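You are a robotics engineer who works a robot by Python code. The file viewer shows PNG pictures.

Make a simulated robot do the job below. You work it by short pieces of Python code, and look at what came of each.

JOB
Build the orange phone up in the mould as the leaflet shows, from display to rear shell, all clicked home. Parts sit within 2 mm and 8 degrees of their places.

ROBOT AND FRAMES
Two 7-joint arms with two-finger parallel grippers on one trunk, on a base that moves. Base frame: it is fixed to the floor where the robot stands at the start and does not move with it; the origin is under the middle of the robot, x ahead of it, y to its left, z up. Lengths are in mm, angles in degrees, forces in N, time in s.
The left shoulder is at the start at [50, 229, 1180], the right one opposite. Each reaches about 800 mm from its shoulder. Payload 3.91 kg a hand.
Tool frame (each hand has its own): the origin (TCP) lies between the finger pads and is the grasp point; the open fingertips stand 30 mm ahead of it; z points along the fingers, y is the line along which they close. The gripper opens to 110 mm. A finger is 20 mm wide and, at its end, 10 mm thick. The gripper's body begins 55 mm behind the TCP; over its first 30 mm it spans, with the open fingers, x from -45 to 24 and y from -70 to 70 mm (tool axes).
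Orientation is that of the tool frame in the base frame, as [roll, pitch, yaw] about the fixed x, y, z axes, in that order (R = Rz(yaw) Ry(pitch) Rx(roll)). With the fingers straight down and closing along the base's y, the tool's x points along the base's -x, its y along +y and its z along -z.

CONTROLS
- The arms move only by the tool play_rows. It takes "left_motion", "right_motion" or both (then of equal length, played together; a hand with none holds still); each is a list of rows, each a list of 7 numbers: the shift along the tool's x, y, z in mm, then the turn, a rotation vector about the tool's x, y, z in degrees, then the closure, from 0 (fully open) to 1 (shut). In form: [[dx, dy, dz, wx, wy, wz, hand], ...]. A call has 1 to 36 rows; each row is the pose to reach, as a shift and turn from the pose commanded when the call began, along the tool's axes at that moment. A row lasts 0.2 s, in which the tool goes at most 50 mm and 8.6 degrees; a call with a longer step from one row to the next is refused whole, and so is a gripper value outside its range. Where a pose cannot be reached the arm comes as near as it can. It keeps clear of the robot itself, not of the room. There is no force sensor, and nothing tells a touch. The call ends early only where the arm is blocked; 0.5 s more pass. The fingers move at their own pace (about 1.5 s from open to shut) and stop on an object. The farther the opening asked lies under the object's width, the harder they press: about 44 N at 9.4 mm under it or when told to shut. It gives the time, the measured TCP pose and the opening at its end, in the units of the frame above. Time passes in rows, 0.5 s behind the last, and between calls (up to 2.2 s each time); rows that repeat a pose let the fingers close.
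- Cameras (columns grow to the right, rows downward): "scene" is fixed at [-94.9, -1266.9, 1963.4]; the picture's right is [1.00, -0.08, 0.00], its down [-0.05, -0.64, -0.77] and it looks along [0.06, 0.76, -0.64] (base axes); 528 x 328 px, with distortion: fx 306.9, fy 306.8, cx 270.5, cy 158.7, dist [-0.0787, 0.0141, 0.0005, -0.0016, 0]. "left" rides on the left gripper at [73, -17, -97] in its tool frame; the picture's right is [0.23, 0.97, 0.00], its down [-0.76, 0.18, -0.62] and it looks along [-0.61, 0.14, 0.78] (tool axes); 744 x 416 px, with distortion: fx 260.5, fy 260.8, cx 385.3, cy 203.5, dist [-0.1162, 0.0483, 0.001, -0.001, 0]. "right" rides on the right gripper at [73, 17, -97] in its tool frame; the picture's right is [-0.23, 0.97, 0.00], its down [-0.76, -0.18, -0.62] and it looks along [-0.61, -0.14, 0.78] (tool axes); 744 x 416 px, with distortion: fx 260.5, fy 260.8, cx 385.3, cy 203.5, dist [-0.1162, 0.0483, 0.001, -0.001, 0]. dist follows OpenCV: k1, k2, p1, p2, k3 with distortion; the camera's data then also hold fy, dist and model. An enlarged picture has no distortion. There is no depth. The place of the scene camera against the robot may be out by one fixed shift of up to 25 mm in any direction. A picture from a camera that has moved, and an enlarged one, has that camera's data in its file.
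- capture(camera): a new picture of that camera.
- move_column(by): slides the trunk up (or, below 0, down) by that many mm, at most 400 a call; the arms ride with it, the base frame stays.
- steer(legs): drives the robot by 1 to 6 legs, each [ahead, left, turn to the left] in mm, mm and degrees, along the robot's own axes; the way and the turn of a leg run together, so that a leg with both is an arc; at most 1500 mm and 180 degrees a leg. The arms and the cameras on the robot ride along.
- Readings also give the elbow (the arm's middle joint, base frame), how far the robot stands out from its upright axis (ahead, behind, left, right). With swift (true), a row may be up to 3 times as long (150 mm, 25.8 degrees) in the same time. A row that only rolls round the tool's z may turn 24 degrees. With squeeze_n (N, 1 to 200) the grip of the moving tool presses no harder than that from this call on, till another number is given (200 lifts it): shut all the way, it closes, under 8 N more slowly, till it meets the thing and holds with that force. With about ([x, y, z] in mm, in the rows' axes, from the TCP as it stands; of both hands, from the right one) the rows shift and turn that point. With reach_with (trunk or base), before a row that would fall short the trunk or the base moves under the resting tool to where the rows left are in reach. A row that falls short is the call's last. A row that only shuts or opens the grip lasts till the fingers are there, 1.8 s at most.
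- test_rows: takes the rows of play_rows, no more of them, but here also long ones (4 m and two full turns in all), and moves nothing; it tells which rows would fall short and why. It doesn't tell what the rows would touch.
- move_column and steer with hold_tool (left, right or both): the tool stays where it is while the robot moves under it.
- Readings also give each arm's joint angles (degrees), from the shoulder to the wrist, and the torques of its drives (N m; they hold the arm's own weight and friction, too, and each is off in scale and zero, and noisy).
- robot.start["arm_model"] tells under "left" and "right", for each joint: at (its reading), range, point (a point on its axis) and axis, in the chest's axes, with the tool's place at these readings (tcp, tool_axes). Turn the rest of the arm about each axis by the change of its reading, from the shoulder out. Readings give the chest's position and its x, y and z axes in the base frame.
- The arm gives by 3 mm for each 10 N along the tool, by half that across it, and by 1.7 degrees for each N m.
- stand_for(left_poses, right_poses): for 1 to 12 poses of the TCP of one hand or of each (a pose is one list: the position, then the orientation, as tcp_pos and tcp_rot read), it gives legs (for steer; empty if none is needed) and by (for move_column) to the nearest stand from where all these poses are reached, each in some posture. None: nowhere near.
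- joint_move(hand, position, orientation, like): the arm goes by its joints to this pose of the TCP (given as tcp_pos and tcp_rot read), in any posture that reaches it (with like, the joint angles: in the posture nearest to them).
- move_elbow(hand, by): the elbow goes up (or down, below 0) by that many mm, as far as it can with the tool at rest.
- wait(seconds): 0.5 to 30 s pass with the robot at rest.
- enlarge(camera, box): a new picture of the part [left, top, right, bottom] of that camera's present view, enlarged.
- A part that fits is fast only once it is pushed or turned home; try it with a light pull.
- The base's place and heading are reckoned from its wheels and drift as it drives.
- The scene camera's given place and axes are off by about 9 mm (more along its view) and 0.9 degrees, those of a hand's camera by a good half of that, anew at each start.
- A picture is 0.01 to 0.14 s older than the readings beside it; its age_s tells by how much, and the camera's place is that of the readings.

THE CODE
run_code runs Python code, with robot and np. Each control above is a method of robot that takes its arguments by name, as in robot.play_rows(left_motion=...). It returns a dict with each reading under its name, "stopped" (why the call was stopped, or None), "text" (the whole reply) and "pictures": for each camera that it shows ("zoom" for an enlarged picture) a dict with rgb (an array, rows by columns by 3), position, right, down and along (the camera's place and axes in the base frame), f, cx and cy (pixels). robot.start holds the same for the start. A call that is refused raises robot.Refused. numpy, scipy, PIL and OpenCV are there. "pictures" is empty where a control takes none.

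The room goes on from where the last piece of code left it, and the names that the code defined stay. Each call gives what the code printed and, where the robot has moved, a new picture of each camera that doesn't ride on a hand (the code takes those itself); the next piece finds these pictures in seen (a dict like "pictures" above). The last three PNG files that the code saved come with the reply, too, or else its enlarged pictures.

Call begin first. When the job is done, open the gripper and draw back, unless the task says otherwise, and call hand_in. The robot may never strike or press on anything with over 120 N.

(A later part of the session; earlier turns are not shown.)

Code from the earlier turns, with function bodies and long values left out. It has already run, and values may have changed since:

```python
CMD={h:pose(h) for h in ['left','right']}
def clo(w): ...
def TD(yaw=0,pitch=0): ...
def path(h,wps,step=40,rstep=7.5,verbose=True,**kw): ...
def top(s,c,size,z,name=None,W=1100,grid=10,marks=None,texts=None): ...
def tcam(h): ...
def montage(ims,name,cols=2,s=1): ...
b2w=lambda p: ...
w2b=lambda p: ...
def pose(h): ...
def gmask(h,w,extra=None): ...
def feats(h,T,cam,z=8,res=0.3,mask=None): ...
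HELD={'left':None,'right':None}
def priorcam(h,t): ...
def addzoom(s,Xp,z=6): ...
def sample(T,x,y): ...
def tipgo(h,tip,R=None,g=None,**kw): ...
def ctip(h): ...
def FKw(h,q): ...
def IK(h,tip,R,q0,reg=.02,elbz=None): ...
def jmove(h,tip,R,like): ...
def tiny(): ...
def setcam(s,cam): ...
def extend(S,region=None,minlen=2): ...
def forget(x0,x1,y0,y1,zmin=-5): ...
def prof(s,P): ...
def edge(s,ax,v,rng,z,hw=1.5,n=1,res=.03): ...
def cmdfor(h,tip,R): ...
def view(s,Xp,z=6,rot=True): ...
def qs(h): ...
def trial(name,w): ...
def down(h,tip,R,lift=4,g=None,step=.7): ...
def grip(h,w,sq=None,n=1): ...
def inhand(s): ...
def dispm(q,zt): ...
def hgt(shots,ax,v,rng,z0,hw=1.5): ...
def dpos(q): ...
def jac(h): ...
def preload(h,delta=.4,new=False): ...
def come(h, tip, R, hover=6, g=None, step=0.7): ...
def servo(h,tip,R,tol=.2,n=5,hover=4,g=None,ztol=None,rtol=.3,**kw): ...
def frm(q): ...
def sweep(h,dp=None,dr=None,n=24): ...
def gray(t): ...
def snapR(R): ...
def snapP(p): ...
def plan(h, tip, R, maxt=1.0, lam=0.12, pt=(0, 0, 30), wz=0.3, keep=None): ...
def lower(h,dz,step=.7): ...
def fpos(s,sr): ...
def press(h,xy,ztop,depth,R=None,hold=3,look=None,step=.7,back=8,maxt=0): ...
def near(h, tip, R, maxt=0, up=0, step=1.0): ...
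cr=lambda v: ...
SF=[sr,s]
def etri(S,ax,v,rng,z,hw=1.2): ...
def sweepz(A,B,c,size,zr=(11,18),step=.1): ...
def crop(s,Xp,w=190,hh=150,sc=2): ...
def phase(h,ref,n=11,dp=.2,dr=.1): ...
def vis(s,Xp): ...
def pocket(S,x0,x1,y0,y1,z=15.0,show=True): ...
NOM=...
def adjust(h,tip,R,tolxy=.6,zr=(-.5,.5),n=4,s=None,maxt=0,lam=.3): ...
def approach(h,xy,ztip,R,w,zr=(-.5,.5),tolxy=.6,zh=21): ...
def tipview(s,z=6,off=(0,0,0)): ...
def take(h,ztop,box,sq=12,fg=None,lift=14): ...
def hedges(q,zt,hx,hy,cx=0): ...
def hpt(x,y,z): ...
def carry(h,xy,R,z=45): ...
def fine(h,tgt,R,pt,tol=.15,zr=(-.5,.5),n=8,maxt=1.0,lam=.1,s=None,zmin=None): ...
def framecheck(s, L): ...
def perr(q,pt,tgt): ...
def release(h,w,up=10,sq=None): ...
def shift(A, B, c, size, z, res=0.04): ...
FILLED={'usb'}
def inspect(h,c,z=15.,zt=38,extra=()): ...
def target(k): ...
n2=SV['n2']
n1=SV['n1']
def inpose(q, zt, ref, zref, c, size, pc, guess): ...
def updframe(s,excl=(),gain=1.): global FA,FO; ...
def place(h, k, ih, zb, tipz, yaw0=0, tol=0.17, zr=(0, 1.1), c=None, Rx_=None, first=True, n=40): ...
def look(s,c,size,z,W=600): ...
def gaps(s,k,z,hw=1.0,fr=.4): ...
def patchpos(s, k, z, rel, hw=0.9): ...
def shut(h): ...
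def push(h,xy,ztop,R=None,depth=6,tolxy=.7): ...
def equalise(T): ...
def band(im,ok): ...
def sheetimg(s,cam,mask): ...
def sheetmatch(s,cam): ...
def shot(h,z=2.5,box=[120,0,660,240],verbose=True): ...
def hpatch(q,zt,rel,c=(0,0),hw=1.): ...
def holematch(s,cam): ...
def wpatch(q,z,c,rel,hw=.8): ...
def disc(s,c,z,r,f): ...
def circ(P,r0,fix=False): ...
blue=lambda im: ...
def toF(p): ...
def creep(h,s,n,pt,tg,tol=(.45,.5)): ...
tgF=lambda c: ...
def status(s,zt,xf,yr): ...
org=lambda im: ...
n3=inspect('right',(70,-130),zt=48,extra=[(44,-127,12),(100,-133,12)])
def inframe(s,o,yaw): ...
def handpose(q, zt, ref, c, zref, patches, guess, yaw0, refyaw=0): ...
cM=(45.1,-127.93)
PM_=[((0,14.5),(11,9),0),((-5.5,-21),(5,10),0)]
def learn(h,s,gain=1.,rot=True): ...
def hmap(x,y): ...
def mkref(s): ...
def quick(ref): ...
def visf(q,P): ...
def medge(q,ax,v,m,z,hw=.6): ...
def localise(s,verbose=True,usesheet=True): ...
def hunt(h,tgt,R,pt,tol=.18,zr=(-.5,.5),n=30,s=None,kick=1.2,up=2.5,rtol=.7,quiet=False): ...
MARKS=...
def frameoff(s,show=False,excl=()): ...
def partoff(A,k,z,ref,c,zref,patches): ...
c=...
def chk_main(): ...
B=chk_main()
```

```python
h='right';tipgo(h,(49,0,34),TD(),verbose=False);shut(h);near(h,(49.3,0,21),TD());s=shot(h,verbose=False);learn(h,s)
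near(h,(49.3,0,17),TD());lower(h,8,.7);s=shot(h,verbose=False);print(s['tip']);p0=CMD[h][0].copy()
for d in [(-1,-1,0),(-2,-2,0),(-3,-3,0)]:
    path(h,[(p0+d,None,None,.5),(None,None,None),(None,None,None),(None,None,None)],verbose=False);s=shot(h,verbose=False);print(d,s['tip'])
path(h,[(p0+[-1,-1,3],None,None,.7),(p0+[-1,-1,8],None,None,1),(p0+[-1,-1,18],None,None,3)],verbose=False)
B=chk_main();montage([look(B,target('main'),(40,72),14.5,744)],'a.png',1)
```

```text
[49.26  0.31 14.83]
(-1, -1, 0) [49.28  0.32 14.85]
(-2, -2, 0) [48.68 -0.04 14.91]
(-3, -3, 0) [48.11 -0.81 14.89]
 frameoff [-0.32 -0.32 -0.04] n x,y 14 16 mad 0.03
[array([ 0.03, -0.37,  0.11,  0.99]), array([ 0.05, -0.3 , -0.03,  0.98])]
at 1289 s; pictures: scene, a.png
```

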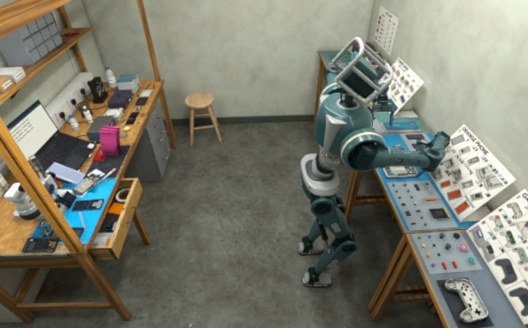

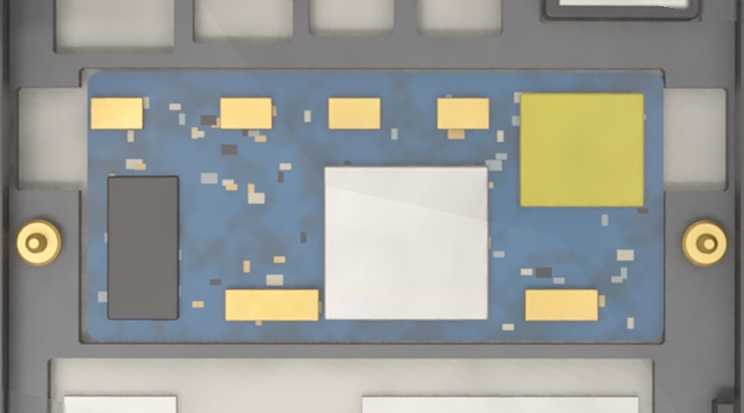

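```python
CAMS={'white':(n2,(-12.88,-239.77),3.75),'red':(n1,(-12.88,-195.81),3.75),'blue':(n1,(-12.87,-151.86),4.5),'gold':(n1,(-12.87,-107.92),5.5)}
def plugpos(q,zt,cx):
    # camera module in hand: centre from plug's rear edge and flex sides; zt = body top
    qq=inhand(q);zp=zt-1.4
    a=edge(qq,'x',cx-9.47,(-1.5,1.5),zp,hw=.7);b=edge(qq,'x',cx-13.64,(-1.5,1.5),zp,hw=.7,n=2)
    yl=edge(qq,'y',2.85,(cx-13,cx-10.5),zp,hw=.7);yr=edge(qq,'y',-2.85,(cx-13,cx-10.5),zp,hw=.7)
    print('  plug: centre x',round(a+9.47,2),[(round(u+13.64,2),w) for u,w in b],'y',yl,yr,'mid %.2f'%((yl+yr)/2));return a+9.47,(yl+yr)/2
def pickcam(k):
    ref,c,hs=CAMS[k];h='right';w=2*hs+9
    tipgo(h,np.r_[ctip(h)[:2],45],verbose=False);tipgo(h,(40,-40,45),TD(),clo(w),verbose=False);carry(h,c,TD(),z=45)
    s=approach(h,c,13.5,TD(),w,zr=(-.5,.5),tolxy=np.array([.9,.6]),zh=23)
    sg,s,zt=take(h,15.5,(12,hs),fg=(c[0]-4,c[1]));cx=c[0]-sg['tip'][0];print(' expect x',round(cx,2))
    for q in (sg,s): r=plugpos(q,zt,cx);print('  far',edge(inhand(q),'x',cx+hs,(-hs*.6,-hs*.1),zt,n=2,hw=.8))
    return sg,s,zt,cx,r
sg,s,zt,cx,r=pickcam('white')
montage([255*(np.array(top(inhand(q),(-4,0),(24,16),zt,W=500,grid=2))/255.)**.7 for q in (sg,s)],'a.png')
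```

```text
hover [ -13.5  -238.65   22.45] 154
 adj [ -12.3  -240.13   12.92] err [ 0.58 -0.36 -0.58] rot [-0.08 -0.18  0.24] n 135 sd 0.02 w 16.6
 adj [ -12.39 -240.04   13.99] err [ 0.49 -0.27  0.49] rot [-0.08 -0.16  0.23] n 137 sd 0.02 w 16.6
 grip right 6.7
 grasp tip [ -12.38 -240.09   14.06] [-0.08 -0.16  0.23] zt 1.44 w 6.7 6.7
 expect x -0.5
  plug: centre x -0.34 [(-0.95, 360), (-0.27, -286)] y 3.1 -2.97 mid 0.06
  far [(3.29, -98), (3.66, 33)]
  plug: centre x -0.35 [(-0.96, 407), (-0.27, -307)] y 3.11 -2.83 mid 0.14
  far [(3.25, 430), (3.53, -19)]
at 1302 s; pictures: scene, a.png
```

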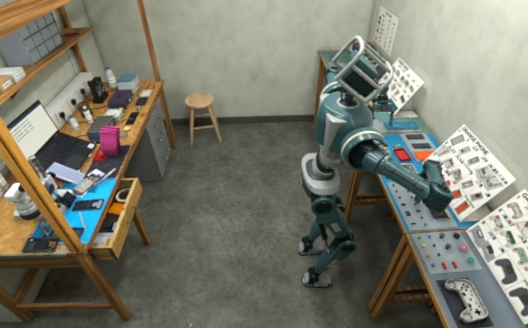

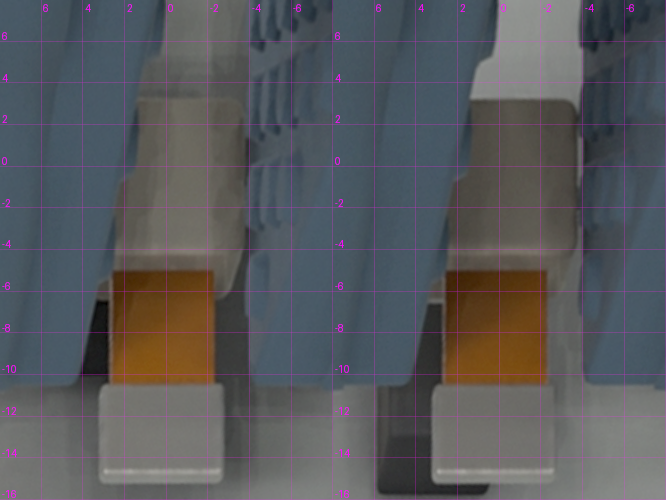

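```python
def placecam(k,zt,r,tipz,yaw=-.2):
    hs=CAMS[k][2];ih=(r[0]-.02,-.03,yaw)
    s=place('right',k,ih,zt-4.5,tipz,tol=.15,n=35);v0=tipview(s);r2=plugpos(s,zt,r[0])
    if s['good'] and abs(r2[0]-r[0])<.12:
        s,v=release('right',2*hs+4);lower('right',-10,3);FILLED.add(k)
        A=inspect('right',np.array(NOM[k][:2])+[-4,0]);updframe(A);camoff(A,k)
        montage([v,look(A,target(k)+[-4,0],(26,30),17,480)],'a.png');return A
    montage([v0],'a.png',1);print('NOT RELEASED')
def camoff(A,k):
    c=target(k);e=np.array([edge(A,'x',c[0]-13.64,(c[1]-1.5,c[1]+1.5),16.45,hw=.6)-c[0]+13.64,edge(A,'x',c[0]-9.47,(c[1]-1.5,c[1]+1.5),16.45,hw=.6)-c[0]+9.47,edge(A,'y',c[1]-2.85,(c[0]-13,c[0]-10.5),16.45,hw=.6)-c[1]+2.85,edge(A,'y',c[1]+2.85,(c[0]-13,c[0]-10.5),16.45,hw=.6)-c[1]-2.85])
    print(' ',k,'plug off',e)
    if k=='white': wpatch(A,17.7,c,(-3.75,3.75,-3.75,3.75),.6)
    else:
        f={'red':lambda im:im[...,0]-im[...,1],'blue':blue,'gold':lambda im:im[...,0]-im[...,2]}[k];hs=CAMS[k][2]
        o=circ(disc(A,c,19.2,hs,f),hs-.5);print('  lens off',o[:2]-c,'r %.2f'%o[2])
A=placecam('white',zt,r,18.6)
```

```text
hover [68.67 -9.28 25.23] 58
 frameoff [-0.38 -0.33 -0.1 ] n x,y 7 7 mad 0.02
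 hunt 6 tip [69.06 -9.   19.35] err [ 0.1  -0.09  0.75] rot [ 0.08 -0.25 -0.24] n 59 sd 0.05 w 7.0 GOOD
 frameoff [-0.42 -0.28 -0.11] n x,y 7 7 mad 0.04
 against frame [ 0.14 -0.12  0.75]
  plug: centre x -0.35 [(-0.51, 452), (-0.26, -380)] y 3.08 -2.99 mid 0.04
 released tip [69.07 -8.98 19.31] w 11.8
 frameoff [-0.35 -0.3  -0.  ] n x,y 11 12 mad 0.03
  white plug off [-0.11 -0.12 -0.18 -0.17]
  right off x -0.15 y -0.22 [-0.1  -0.2  -0.2  -0.24]
at 1324 s; pictures: scene, a.png
```

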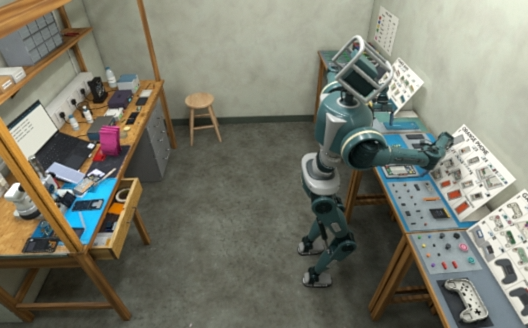

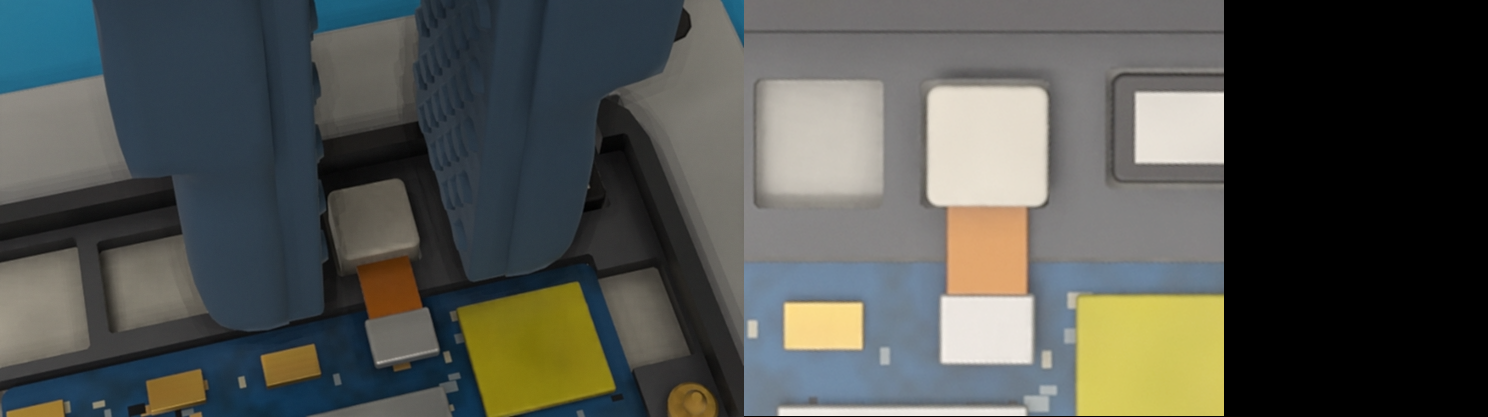

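```python
push('right',(63,-8.8),17.85)
B=inspect('right',(65,-8.5),extra=[(48,15,14),(48,-15,14)]);updframe(B);camoff(B,'white');print(partoff(B,'main',14.3,n3,cM,12.,PM_))
v=look(B,target('white')+[-4,0],(26,30),17,480)
sg,s,zt,cx,r=pickcam('red')
montage([v,255*(np.array(top(inhand(s),(-4,0),(24,16),zt,W=416,grid=2))/255.)**.7],'a.png')
```

```text
pressed: read err [-1.38 -0.83  4.6 ] tq [7.99, -0.66, 2.58, 0.96, 0.29, 0.43, -0.02]
 tip [63.46 -8.71 17.54] give [0.03 0.21 5.66]
 frameoff [-0.36 -0.28 -0.03] n x,y 11 12 mad 0.02
  white plug off [0.08 0.03 0.04 0.06]
  right off x 0.00 y 0.00 [ 0.06 -0.05  0.02 -0.01]
[array([ 0.04, -0.36,  0.08,  1.  ]), array([ 0.09, -0.33, -0.02,  0.99])]
 hover [ -14.33 -195.21   22.77] 158
 adj [ -13.59 -195.66   13.42] err [-0.71  0.15 -0.08] rot [ 0.14 -0.21 -0.22] n 137 sd 0.02 w 16.0
 grip right 7.0
 grasp tip [ -13.54 -195.64   13.48] [ 0.14 -0.21 -0.22] zt 2.02 w 7.0 7.0
 expect x 0.66
  plug: centre x 0.87 [(0.25, 354), (0.95, -286)] y 3.02 -3.04 mid -0.01
  far [(4.05, 62), (4.59, 117)]
  plug: centre x 0.87 [(0.24, 487), (0.95, -309)] y 3.03 -2.92 mid 0.05
  far [(4.07, 81), (4.6, 256)]
at 1352 s; pictures: scene, a.png
```

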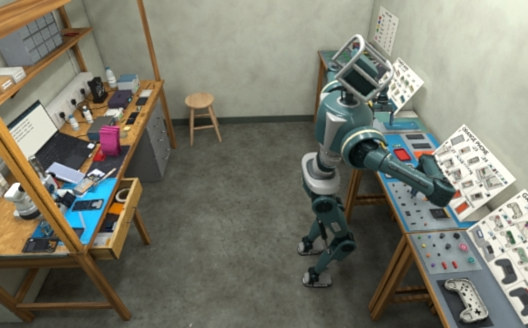

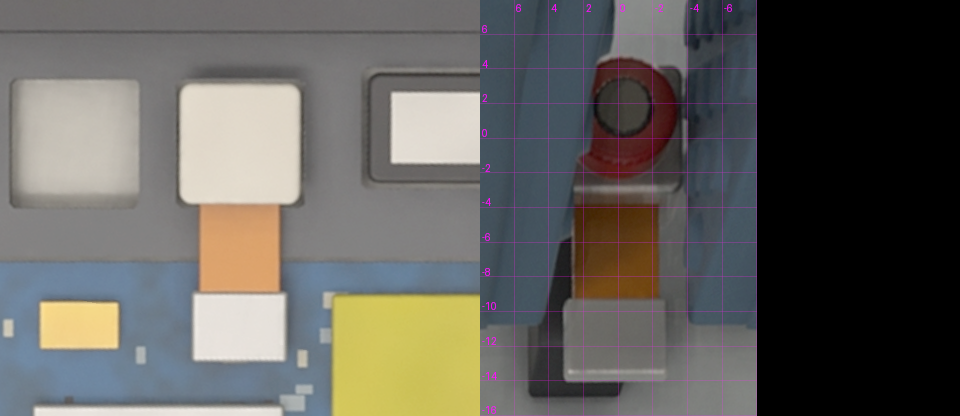

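```python
def placecam(k,zt,r,tipz,yaw=-.1):
    hs=CAMS[k][2];ih=(r[0]-.16,-.04,yaw)
    s=place('right',k,ih,zt-4.5,tipz,tol=.15,n=35);v0=tipview(s);r2=plugpos(s,zt,r[0])
    if s['good'] and abs(r2[0]-r[0])<.12:
        s,v=release('right',2*hs+4);lower('right',-10,3);FILLED.add(k)
        A=inspect('right',np.array(NOM[k][:2])+[-4,0]);updframe(A);camoff(A,k)
        montage([v,look(A,target(k)+[-4,0],(26,30),17,480)],'a.png');return A
    montage([v0],'a.png',1);print('NOT RELEASED')
A=placecam('red',zt,r,18.6)
```

```text
hover [68.87  0.85 24.12] 45
 frameoff [-0.4  -0.33 -0.09] n x,y 5 6 mad 0.05
 hunt 11 tip [67.96  1.65 19.04] err [0.07 0.04 0.43] rot [-0.15  0.12 -0.02] n 50 sd 0.05 w 7.0 GOOD
 frameoff [-0.4  -0.3  -0.13] n x,y 5 6 mad 0.05
 against frame [0.06 0.06 0.43]
  plug: centre x 0.87 [(0.7, 504), (0.95, -451)] y 3.04 -3.05 mid -0.00
 released tip [67.96  1.6  19.06] w 12.2
 frameoff [-0.35 -0.35  0.02] n x,y 10 11 mad 0.05
  red plug off [-0.25 -0.26 -0.25 -0.23]
  lens off [-0.28 -0.25] r 3.07
at 1382 s; pictures: scene, a.png
```

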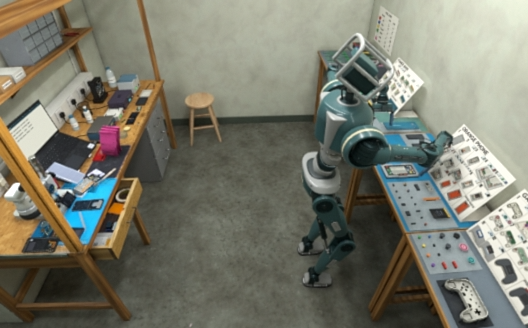

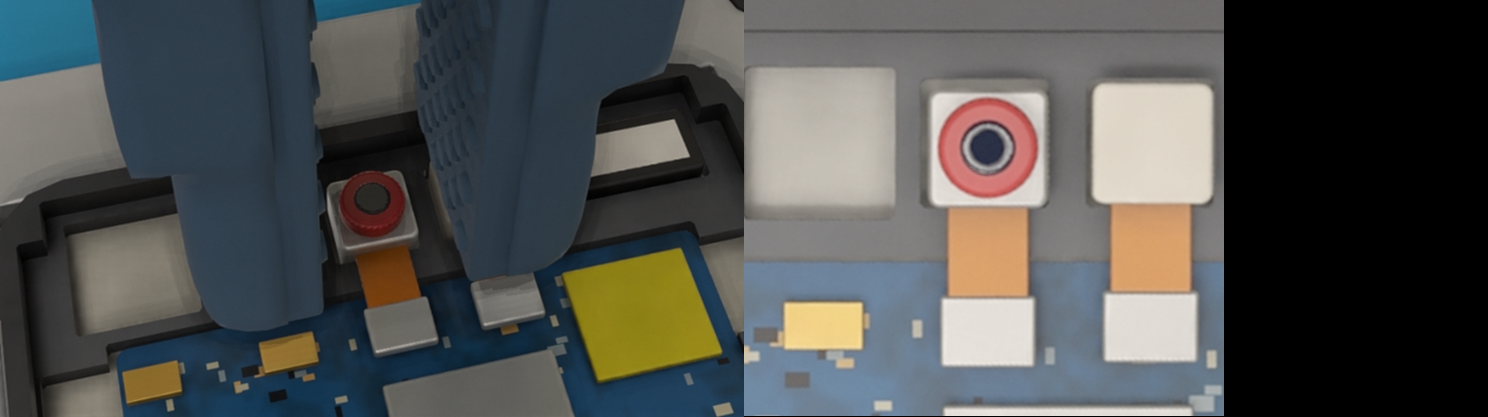

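```python
push('right',(67,1.7),19.55)
B=inspect('right',(65,2));updframe(B);camoff(B,'red');camoff(B,'white')
v=look(B,target('red')+[-4,0],(26,30),17,480)
MARKS['white']=[((69,-8.5),(None,-9.44,-2.83,2.87),16.45)];MARKS['red']=[((69,2),(None,-9.44,-2.83,2.87),16.45)]
_fo=frameoff
def pickcam(k,z=13.8):
    ref,c,hs=CAMS[k];h='right';w=2*hs+9
    tipgo(h,np.r_[ctip(h)[:2],45],verbose=False);tipgo(h,(40,-40,45),TD(),clo(w),verbose=False);carry(h,c,TD(),z=45)
    s=approach(h,c,z,TD(),w,zr=(-.55,.35),tolxy=np.array([.9,.6]),zh=23)
    sg,s,zt=take(h,15.5,(12,hs),fg=(c[0]-4,c[1]));cx=c[0]-sg['tip'][0];print(' expect x',round(cx,2))
    for q in (sg,s): r=plugpos(q,zt,cx)
    return sg,s,zt,cx,r
MARKS['white']=[((69,-8.5),(-13.6,-9.44,-2.83,2.87),16.45)];MARKS['red']=[((69,2),(-13.6,-9.44,-2.83,2.87),16.45)]
frameoff(B,show=True)
sg,s,zt,cx,r=pickcam('blue')
montage([v,255*(np.array(top(inhand(s),(-4,0),(24,16),zt,W=416,grid=2))/255.)**.7],'a.png')
```

```text
pressed: read err [-0.84  1.68  4.  ] tq [8.56, -0.38, 2.72, -0.09, -0.13, 0.4, -0.04]
 tip [67.06  2.58 19.23] give [0.17 1.13 5.2 ]
 frameoff [ 0.31 -0.3  -0.03] n x,y 9 11 mad 0.03
  red plug off [ 0.06  0.05 -0.    0.02]
  lens off [ 0.02 -0.01] r 3.06
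  white plug off [0.05 0.04 0.05 0.07]
  right off x 0.01 y -0.00 [ 0.07 -0.04  0.03 -0.03]
 frameoff [ 0.32 -0.28 -0.05] n x,y 13 15 mad 0.02
battx+1o:-0.03 battx+1o:-0.02 battx+1o:-0.04 battx+1o:-0.02 batty-1f:0.03 batty-1f:0.02 batty-1f:0.00 batty+1f:-0.06 batty+1f:-0.09 goldx-1f:0.15 goldx+1f:0.04 goldy-1o:-0.03 goldy+1f:-0.07 bluex+1f:0.02 bluey-1o:-0.03 bluey+1f:-0.08 ear#0:0.00 ear#1:0.00 ear#2:0.02 ear#3:0.01 white#0:-0.00 white#1:-0.00 white#2:0.02 white#3:0.04 red#0:0.01 red#1:0.01 red#2:-0.03 red#3:-0.01
 grip right 17.9
 hover [ -13.93 -151.21   21.25] 146
 adj [ -12.43 -152.38   15.49] err [ 0.44 -0.52  1.69] rot [ 0.19 -0.    0.19] n 133 sd 0.03 w 17.9
 adj [ -12.27 -150.42   12.79] err [ 0.6   1.44 -1.01] rot [0.19 0.05 0.17] n 132 sd 0.04 w 17.9
 adj [ -13.45 -151.16   13.81] err [-0.58  0.7   0.01] rot [ 0.19 -0.04  0.21] n 126 sd 0.03 w 17.9
 adj [ -12.49 -152.35   13.78] err [ 0.38 -0.49 -0.02] rot [0.2  0.01 0.19] n 130 sd 0.04 w 17.9
 grip right 8.0
 grasp tip [ -12.45 -152.38   13.81] [0.21 0.01 0.19] zt 1.69 w 8.0 8.0
 expect x -0.42
  plug: centre x -0.18 [(-0.79, 371), (-0.09, -297)] y 3.05 -3.02 mid 0.01
  plug: centre x -0.2 [(-0.79, 562), (-0.1, -308)] y 3.06 -2.89 mid 0.08
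at 1415 s; pictures: scene, a.png
```

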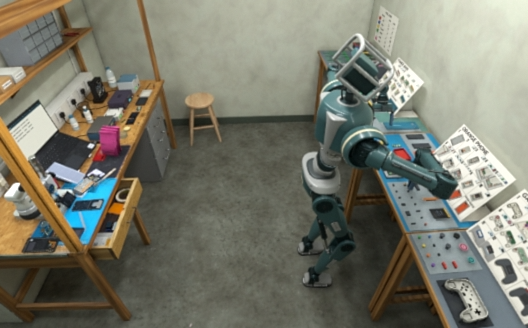

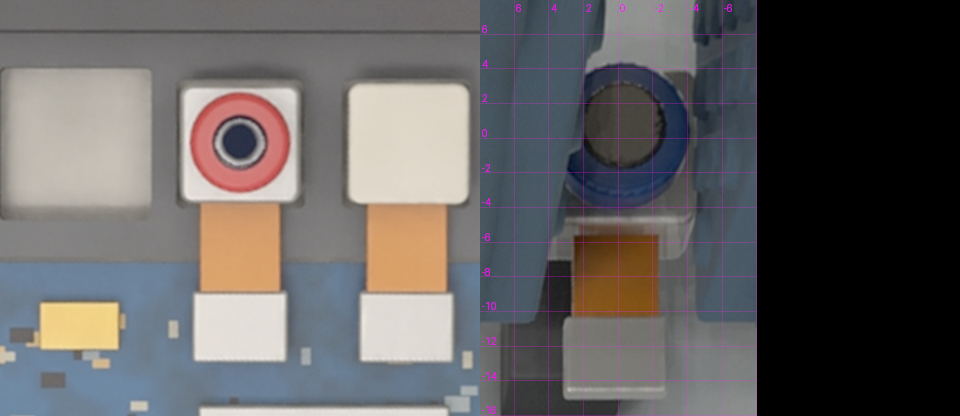

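```python
def placecam(k,zt,r,tipz,yaw=-.1):
    hs=CAMS[k][2];ih=(r[0]-.28,-.08,yaw)
    s=place('right',k,ih,zt-4.5,tipz,tol=.14,n=35);v0=tipview(s);r2=plugpos(s,zt,r[0]);frameoff(s,show=True)
    if s['good'] and abs(r2[0]-r[0])<.12:
        s,v=release('right',2*hs+4);lower('right',-10,3);FILLED.add(k)
        A=inspect('right',np.array(NOM[k][:2])+[-4,0]);updframe(A);camoff(A,k)
        montage([v,look(A,target(k)+[-4,0],(26,30),17,480)],'a.png');return A
    montage([v0],'a.png',1);print('NOT RELEASED')
A=placecam('blue',zt,r,19.8)
```

```text
hover [70.33 12.2  25.61] 50
 frameoff [ 0.19 -0.27 -0.15] n x,y 9 9 mad 0.07
 hunt 6 tip [69.73 12.03 20.27] err [ 0.03 -0.09  0.47] rot [0.09 0.04 0.08] n 47 sd 0.03 w 8.0 GOOD
 frameoff [ 0.14 -0.28 -0.12] n x,y 8 9 mad 0.08
 against frame [ 0.09 -0.12  0.47]
  plug: centre x -0.18 [(-0.34, 537), (-0.1, -482)] y 3.03 -3.03 mid 0.00
 frameoff [ 0.22 -0.3  -0.08] n x,y 8 9 mad 0.05
battx+1f:0.03 battx+1f:0.03 battx+1f:0.03 battx+1f:0.04 batty-1f:0.13 batty-1f:0.10 batty-1f:0.08 batty+1f:-0.04 batty+1f:-0.05 ear#0:0.06 ear#2:0.02 white#0:-0.05 white#1:0.15 white#2:-0.00 white#3:0.45 red#0:-0.05 red#2:-0.05
 released tip [69.76 12.04 20.22] w 12.8
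 frameoff [ 0.32 -0.26 -0.05] n x,y 12 13 mad 0.02
  blue plug off [-0.02 -0.04 -0.15 -0.14]
  lens off [-0.07 -0.12] r 3.79
at 1436 s; pictures: scene, a.png
```

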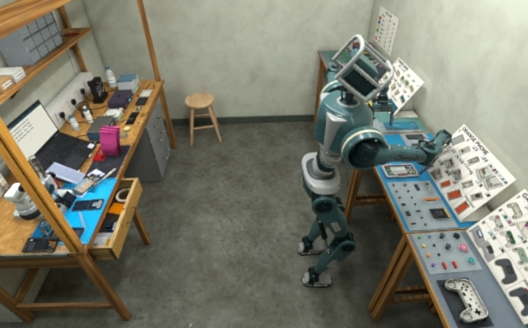

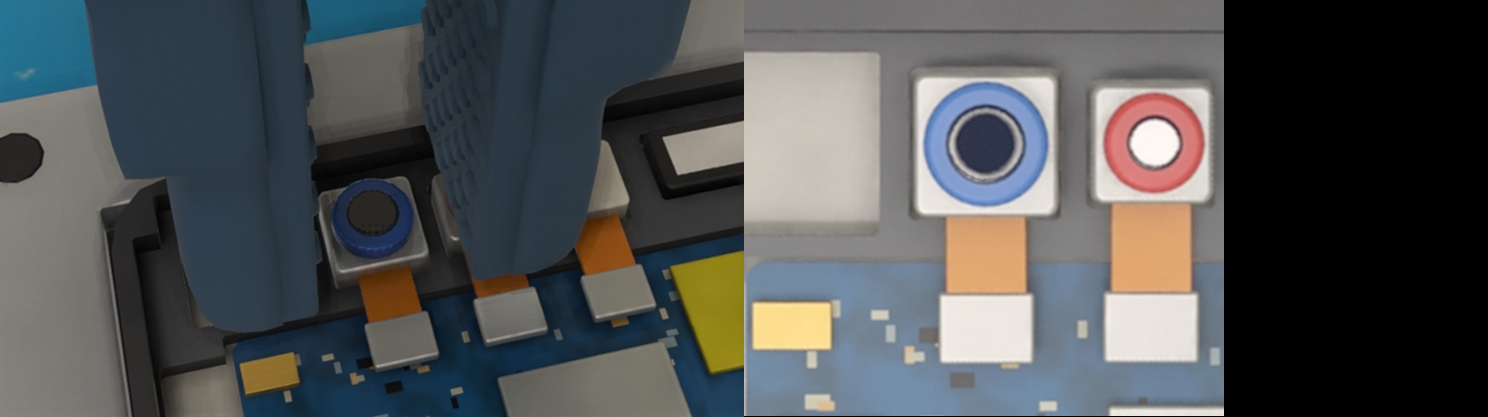

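```python
push('right',(67.5,14),19.55)
B=inspect('right',(65,12.5));updframe(B);camoff(B,'blue')
v=look(B,target('blue')+[-4,0],(26,30),17,480)
MARKS['blue']=[((69,12.5),(-13.6,-9.44,-2.83,2.87),16.45)]
sg,s,zt,cx,r=pickcam('gold')
montage([v,255*(np.array(top(inhand(s),(-4,0),(24,16),zt,W=416,grid=2))/255.)**.7],'a.png')
```

```text
pressed: read err [ 0.2 -0.1  4.6] tq [9.2, 0.72, 2.96, -0.42, -0.07, 0.0, -0.02]
 tip [67.45 14.05 19.16] give [ 0.27 -0.1   5.39]
 frameoff [ 0.32 -0.23 -0.06] n x,y 12 13 mad 0.02
  blue plug off [ 0.06  0.04 -0.04 -0.03]
  lens off [ 0.02 -0.01] r 3.79
 hover [ -13.33 -108.03   22.6 ] 124
 adj [ -13.31 -107.79   13.65] err [-0.44  0.13 -0.15] rot [-0.15 -0.13  0.17] n 101 sd 0.07 w 19.6
 grip right 10.0
 grasp tip [ -13.28 -108.59   13.63] [-0.19 -0.15  0.15] zt 1.87 w 10.0 10.0
 expect x 0.41
  plug: centre x 0.56 [(-0.05, 361), (0.65, -329)] y 3.09 -2.97 mid 0.06
  plug: centre x 0.55 [(-0.05, 619), (0.65, -325)] y 3.1 -2.9 mid 0.10
at 1464 s; pictures: scene, a.png
```

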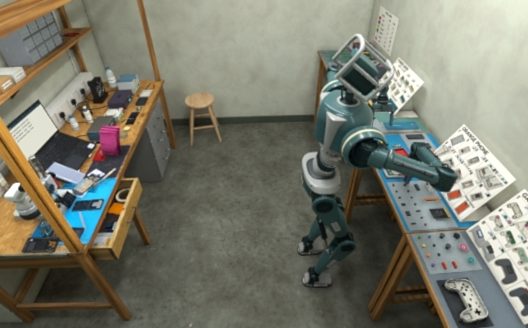

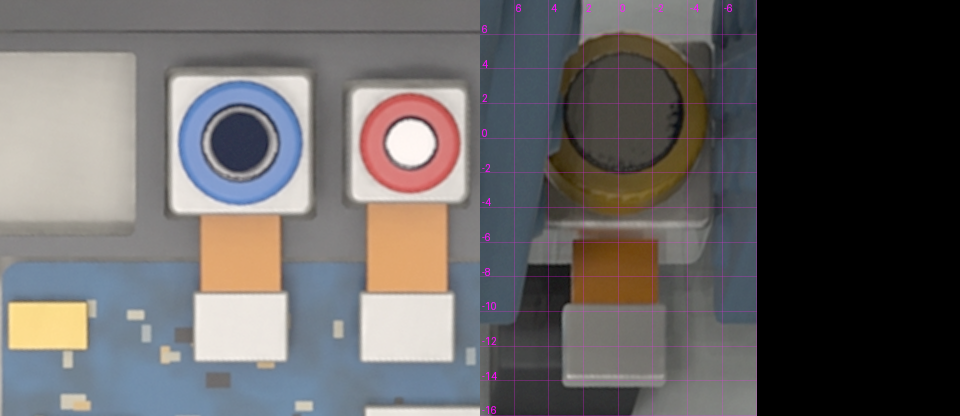

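```python
A=placecam('gold',zt,r,19.8,yaw=-.2)
```

```text
hover [68.49 24.25 24.52] 40
 frameoff [ 0.08 -0.31 -0.05] n x,y 11 12 mad 0.11
 hunt 15 tip [68.77 24.65 20.4 ] err [-0.06 -0.06  0.6 ] rot [-0.13  0.08 -0.05] n 35 sd 0.05 w 10.0 GOOD
 frameoff [ 0.16 -0.3  -0.07] n x,y 11 12 mad 0.08
 against frame [-0.16 -0.05  0.6 ]
  plug: centre x 0.56 [(0.4, 495), (0.65, -437)] y 3.09 -2.99 mid 0.05
 frameoff [ 0.18 -0.29 -0.1 ] n x,y 11 12 mad 0.05
battx+1f:0.05 battx+1f:0.05 battx+1f:0.05 battx+1f:0.05 batty-1f:0.08 batty-1f:0.08 batty-1f:0.06 batty+1o:0.01 batty+1o:0.00 ear#0:-0.03 ear#1:0.09 ear#2:0.02 ear#3:0.16 white#0:-0.09 white#1:0.18 white#2:-0.02 white#3:0.57 red#0:-0.02 red#1:0.18 red#2:-0.02 red#3:0.45 blue#0:-0.02 blue#2:-0.08
 released tip [68.68 24.66 20.42] w 15.0
 frameoff [ 0.32 -0.21 -0.09] n x,y 12 15 mad 0.02
  gold plug off [-0.13 -0.15 -0.05 -0.07]
  lens off [-0.19 -0.03] r 4.81
at 1500 s; pictures: scene, a.png
```

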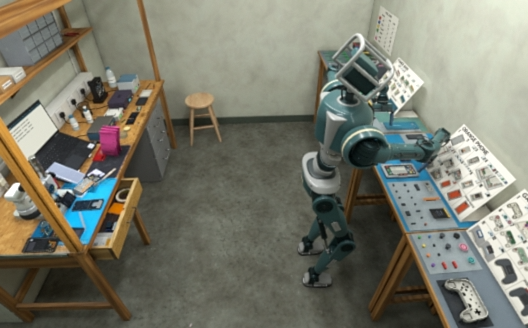

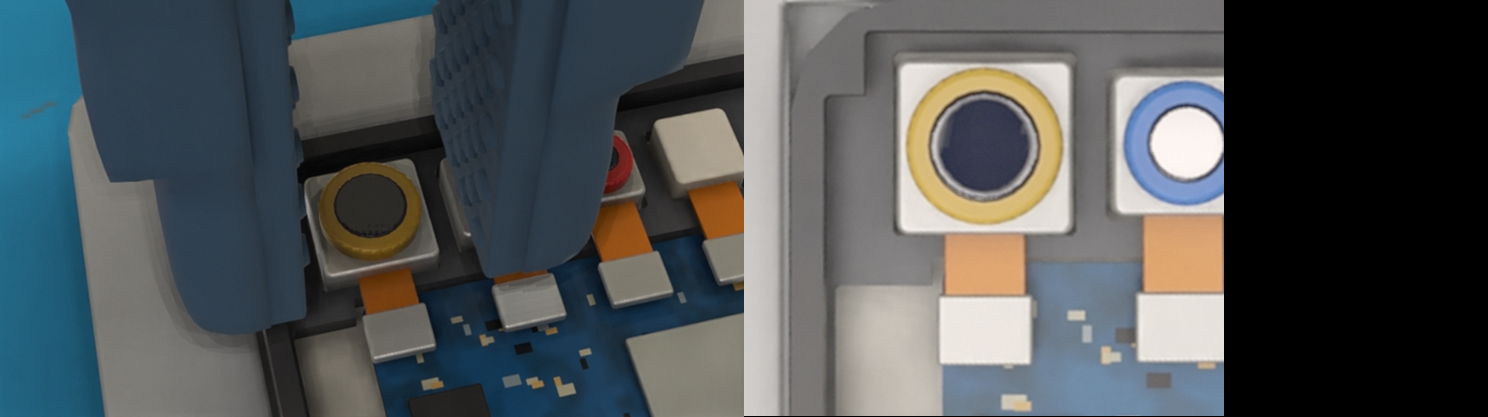

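```python
push('right',(67.5,25.3),19.55)
B=inspect('right',(65,22));updframe(B);camoff(B,'gold')
for k in ('white','red','blue'): MARKS[k]=[(NOM[k][:2],(-13.6,None,-2.83,None),16.45)]
MARKS['gold']=[((69,25),(-13.6,None,-2.83,None),16.45)]
tipgo('right',(70,-100,60),TD(0,-15),verbose=False)
n4=inspect('right',(80,-255),zt=50,extra=[(40,-216,12),(80,-216,12),(118,-216,12),(115,-310,15),(50,-300,15)])
tipgo('right',(75,-330,45),TD(45,5),verbose=False)
tipgo('right',(75,-330,40),TD(90,35),verbose=False);s4=shot('right');L4=[(38,-216,12),(118,-216,12),(78,-216,12)]
for c in L4: addzoom(s4,c)
top(n4,(80,-272),(110,140),13,'a.png',W=1100,grid=10)
montage([crop(s4,c,240,120,3) for c in L4[:2]],'b.png',2)
```

```text
pressed: read err [-0.6   0.09  6.4 ] tq [9.02, -0.49, 2.67, -0.25, -0.09, 0.46, -0.01]
 tip [66.86 25.76 19.13] give [-0.52  0.29  5.92]
 frameoff [-0.23 -0.24 -0.01] n x,y 12 15 mad 0.03
  gold plug off [ 0.06  0.05 -0.04 -0.07]
  lens off [ 0.03 -0.01] r 4.82
loc right n 211 / 270 holes [] edges 5 2.5 tip [  72.73 -329.48   40.  ] sd [0.02 0.04 0.03] rot [ -0.28 -35.1   89.98] dcam [ 0.89 -0.79 -0.4 ]
at 1523 s; pictures: scene, a.png, b.png
```

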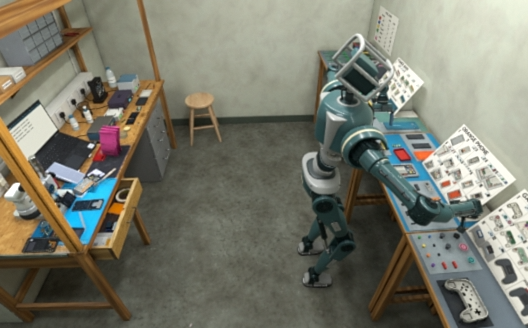

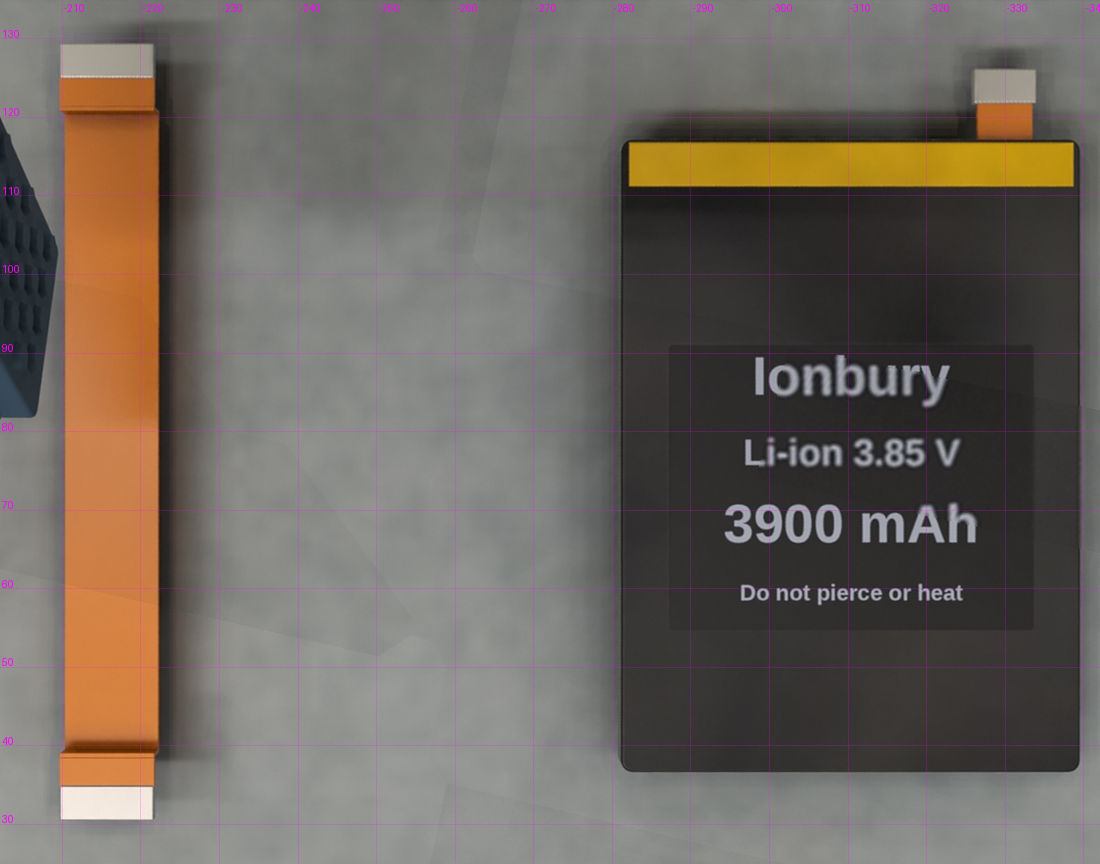

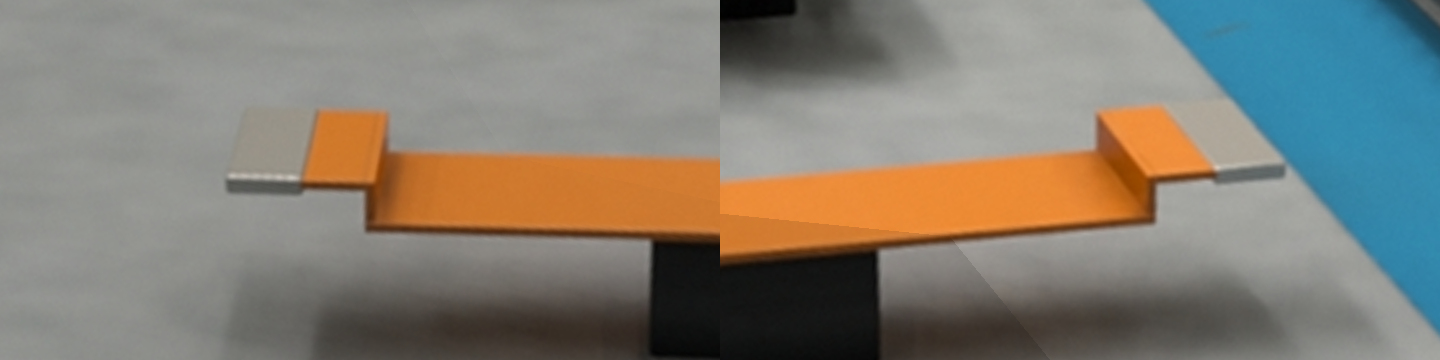

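```python
for nm,c,size in [('plug near',(35,-215.8),(5,8)),('plug far',(125,-215.8),(5,8))]: print(nm,sweepz(n4,s4,c,size,(12,16),.05))
print('plugs',[edge(n4,'x',v,(-219,-212),14.1,n=1,hw=1) for v in(31,35,125,129)],[edge(n4,'y',v,r,14.1,hw=1) for v in(-210,-222) for r in[(32,34),(126,128)]])
print('riser (side view)',edge(s4,'x',38.6,(-221.5,-220.5),13.7,n=3,hw=1.2),edge(s4,'x',121.4,(-221.5,-220.5),13.7,n=3,hw=1.2))
print('strip',[edge(n4,'y',v,r,11.4,hw=1,n=2) for v in(-210,-222) for r in[(45,50),(108,114)]],n4['cam'][0])
print('side',edge(s4,'y',-222,(70,90),11.4,n=4,hw=3),s4['cam'][0])
print('channel',edge(SF[8],'y',18.4,(-44,-38),13.8,hw=1.2),edge(SF[8],'y',.7,(-44,-38),13.8,hw=1.2))
h='right';tipgo(h,(78,-290,60),TD(45,5),verbose=False);tipgo(h,(80,-216,45),TD(),clo(20),verbose=False)
s=approach(h,(80,-216),10.1,TD(),20,zr=(-.5,.35),tolxy=np.array([1.,.5]))
montage([tipview(s,5)],'a.png',1)
```

```text
plug near (np.float64(13.3), np.float64(0.74))
plug far (np.float64(13.95), np.float64(0.82))
plugs [31.01, 35.12, 124.85, 129.08] [-210.03, -210.02, -221.64, -221.71]
riser (side view) [(38.74, 27), (39.13, -111), (39.56, 51)] [(120.76, 118), (121.3, -38), (121.7, 28)]
strip [[(-209.85, -326), (-209.18, 7)], [(-209.84, -272), (-209.25, 10)], [(-222.83, -11), (-221.84, 578)], [(-221.89, 466), (-221.34, 11)]] [  80.   -258.4   194.98]
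side [(-223.76, -14), (-222.87, 94), (-221.44, 170), (-220.52, -23)] [  55.29 -460.09  103.88]
channel 18.69 0.5
 grip right 26.9
 hover [  78.41 -215.78   19.6 ] 234
 adj [  81.   -216.39   11.23] err [ 1.   -0.39  1.13] rot [0.13 0.08 0.11] n 201 sd 0.04 w 19.8
 adj [  79.92 -216.16   10.25] err [-0.08 -0.16  0.15] rot [0.14 0.08 0.14] n 218 sd 0.04 w 19.8
at 1534 s; pictures: scene, a.png
```

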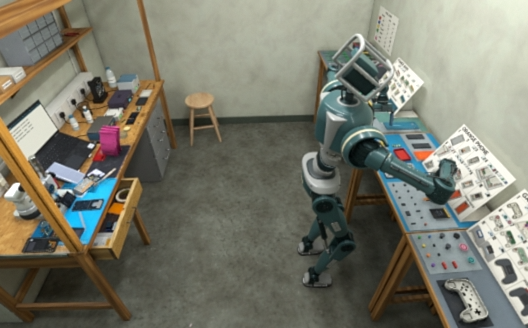

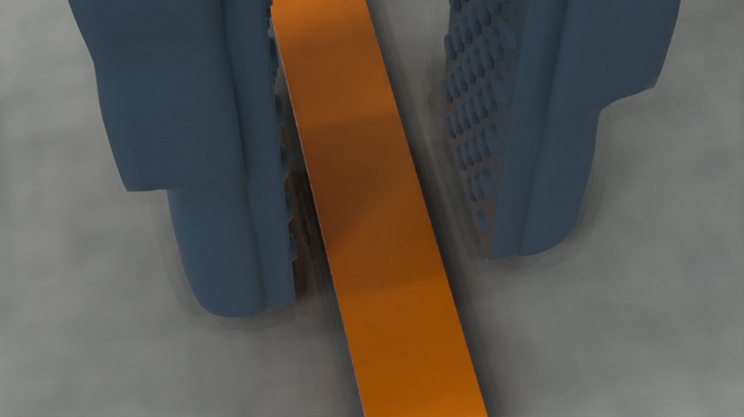

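```python
s=adjust('right',(80,-215.9,9.5),TD(),np.array([1.,.6]),(-.45,.4))
grip('right',0,10,3);HELD['right']=((-53,53),(-9,9),(23,30));forget(25,135,-226,-206,9)
sg=shot('right',verbose=False);zt=14.1-sg['tip'][2];cx=80.03-sg['tip'][0];print(sg['tip'],sg['rot'],zt,cx)
def flexh(q):
    R=q['tool'][1];view(q,q['tip']+R@[45,0,-4]);tipview(q);qq=inhand(q)
    print(' near plug',edge(qq,'x',cx-49.02,(-4,4),zt,n=2,hw=.9),edge(qq,'x',cx-44.9,(-4,4),zt,hw=.9)+44.9,'y',[edge(qq,'y',v,(cx-48,cx-46),zt,hw=.8) for v in(-5.83,5.83)],'strip',[edge(qq,'y',v,r,zt-2.7,hw=.8) for v in(-6,6) for r in[(-38,-32),(-20,-14)]],edge(qq,'y',-6,(14,20),zt-2.7,hw=.8))
flexh(sg)
lower('right',-4,1.);lower('right',-10,4);s=shot('right',verbose=False);flexh(s)
sl=None
montage([view(s,s['tip']+[-20,0,0],2.5)],'a.png',1)
```

```text
adj [  79.93 -216.26   10.25] err [-0.07 -0.36  0.75] rot [0.13 0.1  0.11] n 221 sd 0.04 w 19.8
 adj [  80.06 -216.42    8.78] err [ 0.06 -0.52 -0.72] rot [0.13 0.12 0.12] n 215 sd 0.03 w 19.8
 adj [  80.12 -215.05    9.69] err [0.12 0.85 0.19] rot [0.15 0.14 0.14] n 204 sd 0.03 w 19.8
 adj [  80.15 -215.25    9.83] err [0.15 0.65 0.33] rot [0.14 0.13 0.11] n 210 sd 0.03 w 19.8
 grip right 11.0
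[  80.15 -215.83    9.23] [0.14 0.08 0.12] 4.86745883580649 -0.11702029082805154
 near plug [(-49.46, 160), (-49.22, 616)] -0.14000000000000057 y [-5.76, 5.93] strip [-5.99, -6.03, 6.03, 6.04] -6.15
 near plug [(-49.22, 646), (-49.0, -137)] -0.14000000000000057 y [-5.75, 5.92] strip [-5.99, -6.02, 6.02, 6.06] -6.07
at 1541 s; pictures: scene, a.png
```

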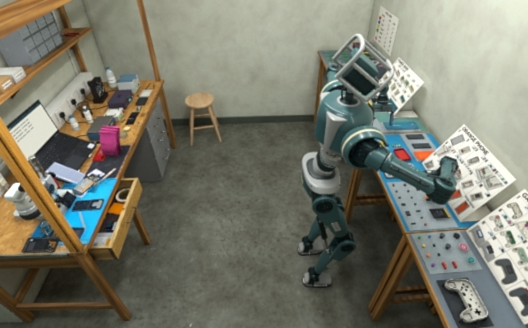

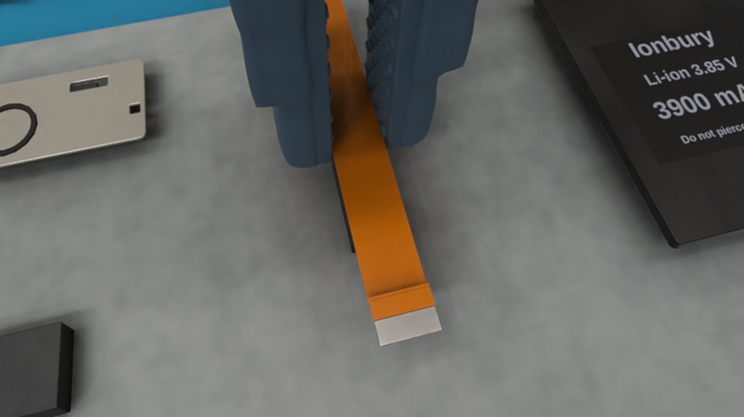

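```python
import inspect as _ins
print(NOM, FILLED, list(MARKS))
s=place('right',None,(-.2,-.03,-.12),1.77,14.5,c=(-8,10),tol=.17)
flexh(s)
montage([view(s,(39,10,16)),view(s,(-55,10,16)),tipview(s),look(s,(-8,10),(120,60),15.)],'m.png')
```

```text
{'spk': (-62.5, 25.5, 20, 13), 'usb': (-62.5, 2, 20, 30), 'motor': (-56.5, -18.5, 9, 9), 'jack': (-67, -28, 13, 8), 'ant': (-34, -31.2, 24, 5), 'batt': (-8, 2, 83, 58), 'main': (48.5, 0, 26, 56), 'gold': (69, 25, 11, 11), 'blue': (69, 12.5, 9, 9), 'red': (69, 2, 7.5, 7.5), 'white': (69, -8.5, 7.5, 7.5), 'ear': (70, -24, 7, 15)} {'usb', 'ear', 'motor', 'main', 'ant', 'jack', 'gold', 'blue', 'white', 'red', 'spk'} ['ear', 'spk', 'jack', 'ant', 'white', 'red', 'blue', 'gold']
 hover [-7.89  9.04 20.3 ] 86
 frameoff [-0.22 -0.27 -0.02] n x,y 6 8 mad 0.04
 hunt 19 tip [-7.89  9.9  15.  ] err [0.12 0.14 0.5 ] rot [ 0.03 -0.19  0.29] n 71 sd 0.04 w 11.0 GOOD
 frameoff [-0.23 -0.25 -0.  ] n x,y 5 8 mad 0.03
 against frame [0.13 0.12 0.5 ]
 near plug [(-49.45, 464), (-49.22, 706)] -0.13000000000000256 y [-5.92, 5.91] strip [-6.01, -6.04, 5.99, 5.97] -6.13
at 1580 s; pictures: scene, m.png
```

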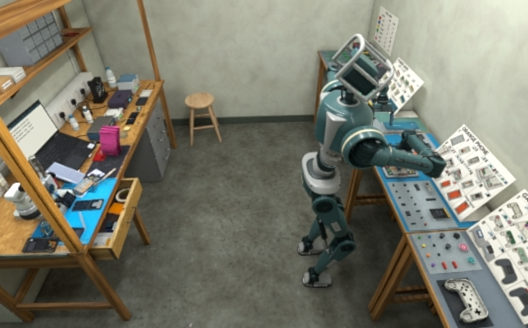

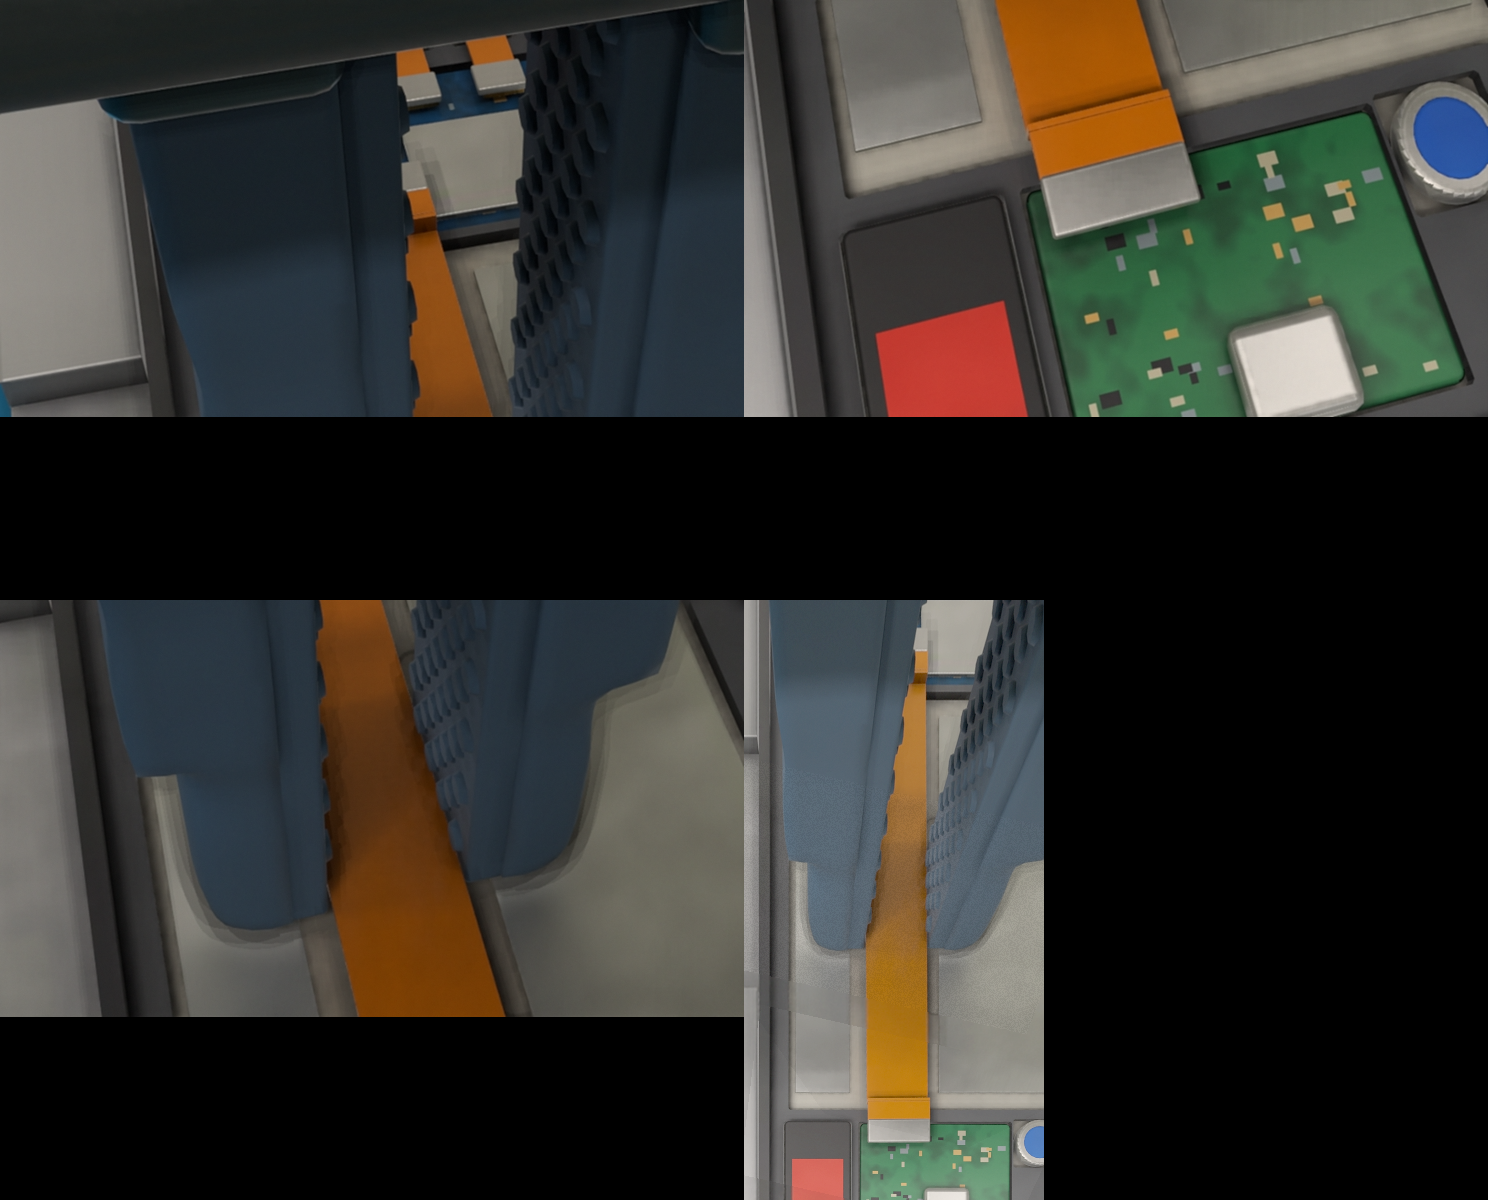

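```python
s,v=release('right',17)
v2=view(s,(-55,10,16))
lower('right',-10,2)
s1=inspect('right',(39,10));a=view(s1,(39,10,16));
s2=inspect('right',(-55,10));b=view(s2,(-55,10,16))
updframe(s2)
for q,x in((s1,1),(s2,-1)):
    c=tgF((-8,10))
    print('plug x',edge(q,'x',c[0]+x*49.02,(c[1]-4,c[1]+4),16.45,n=2,hw=1.2),'exp',c[0]+x*49.02,edge(q,'x',c[0]+x*44.9,(c[1]-4,c[1]+4),16.45,n=2,hw=1.2),'exp',c[0]+x*44.9,'y',[edge(q,'y',c[1]+v_,sorted((c[0]+x*48,c[0]+x*46)),16.45,hw=1.2) for v_ in(-5.83,5.83)],c[1])
montage([v,v2,a,b],'m.png')
```

```text
released tip [-7.96  9.93 14.98] w 17.0
 frameoff [-0.14 -0.2  -0.03] n x,y 8 10 mad 0.02
plug x [(41.02, -893), (41.96, 70)] exp 40.885112284158176 [(36.89, 796), (37.14, -38)] exp 36.76511228415817 y [4.33, 15.95] 9.800908932541345
plug x [(-57.62, -68), (-57.1, 883)] exp -57.15488771584183 [(-52.95, -885), (-52.73, 384)] exp -53.034887715841826 y [4.11, 15.79] 9.800908932541345
at 1586 s; pictures: scene, m.png
```

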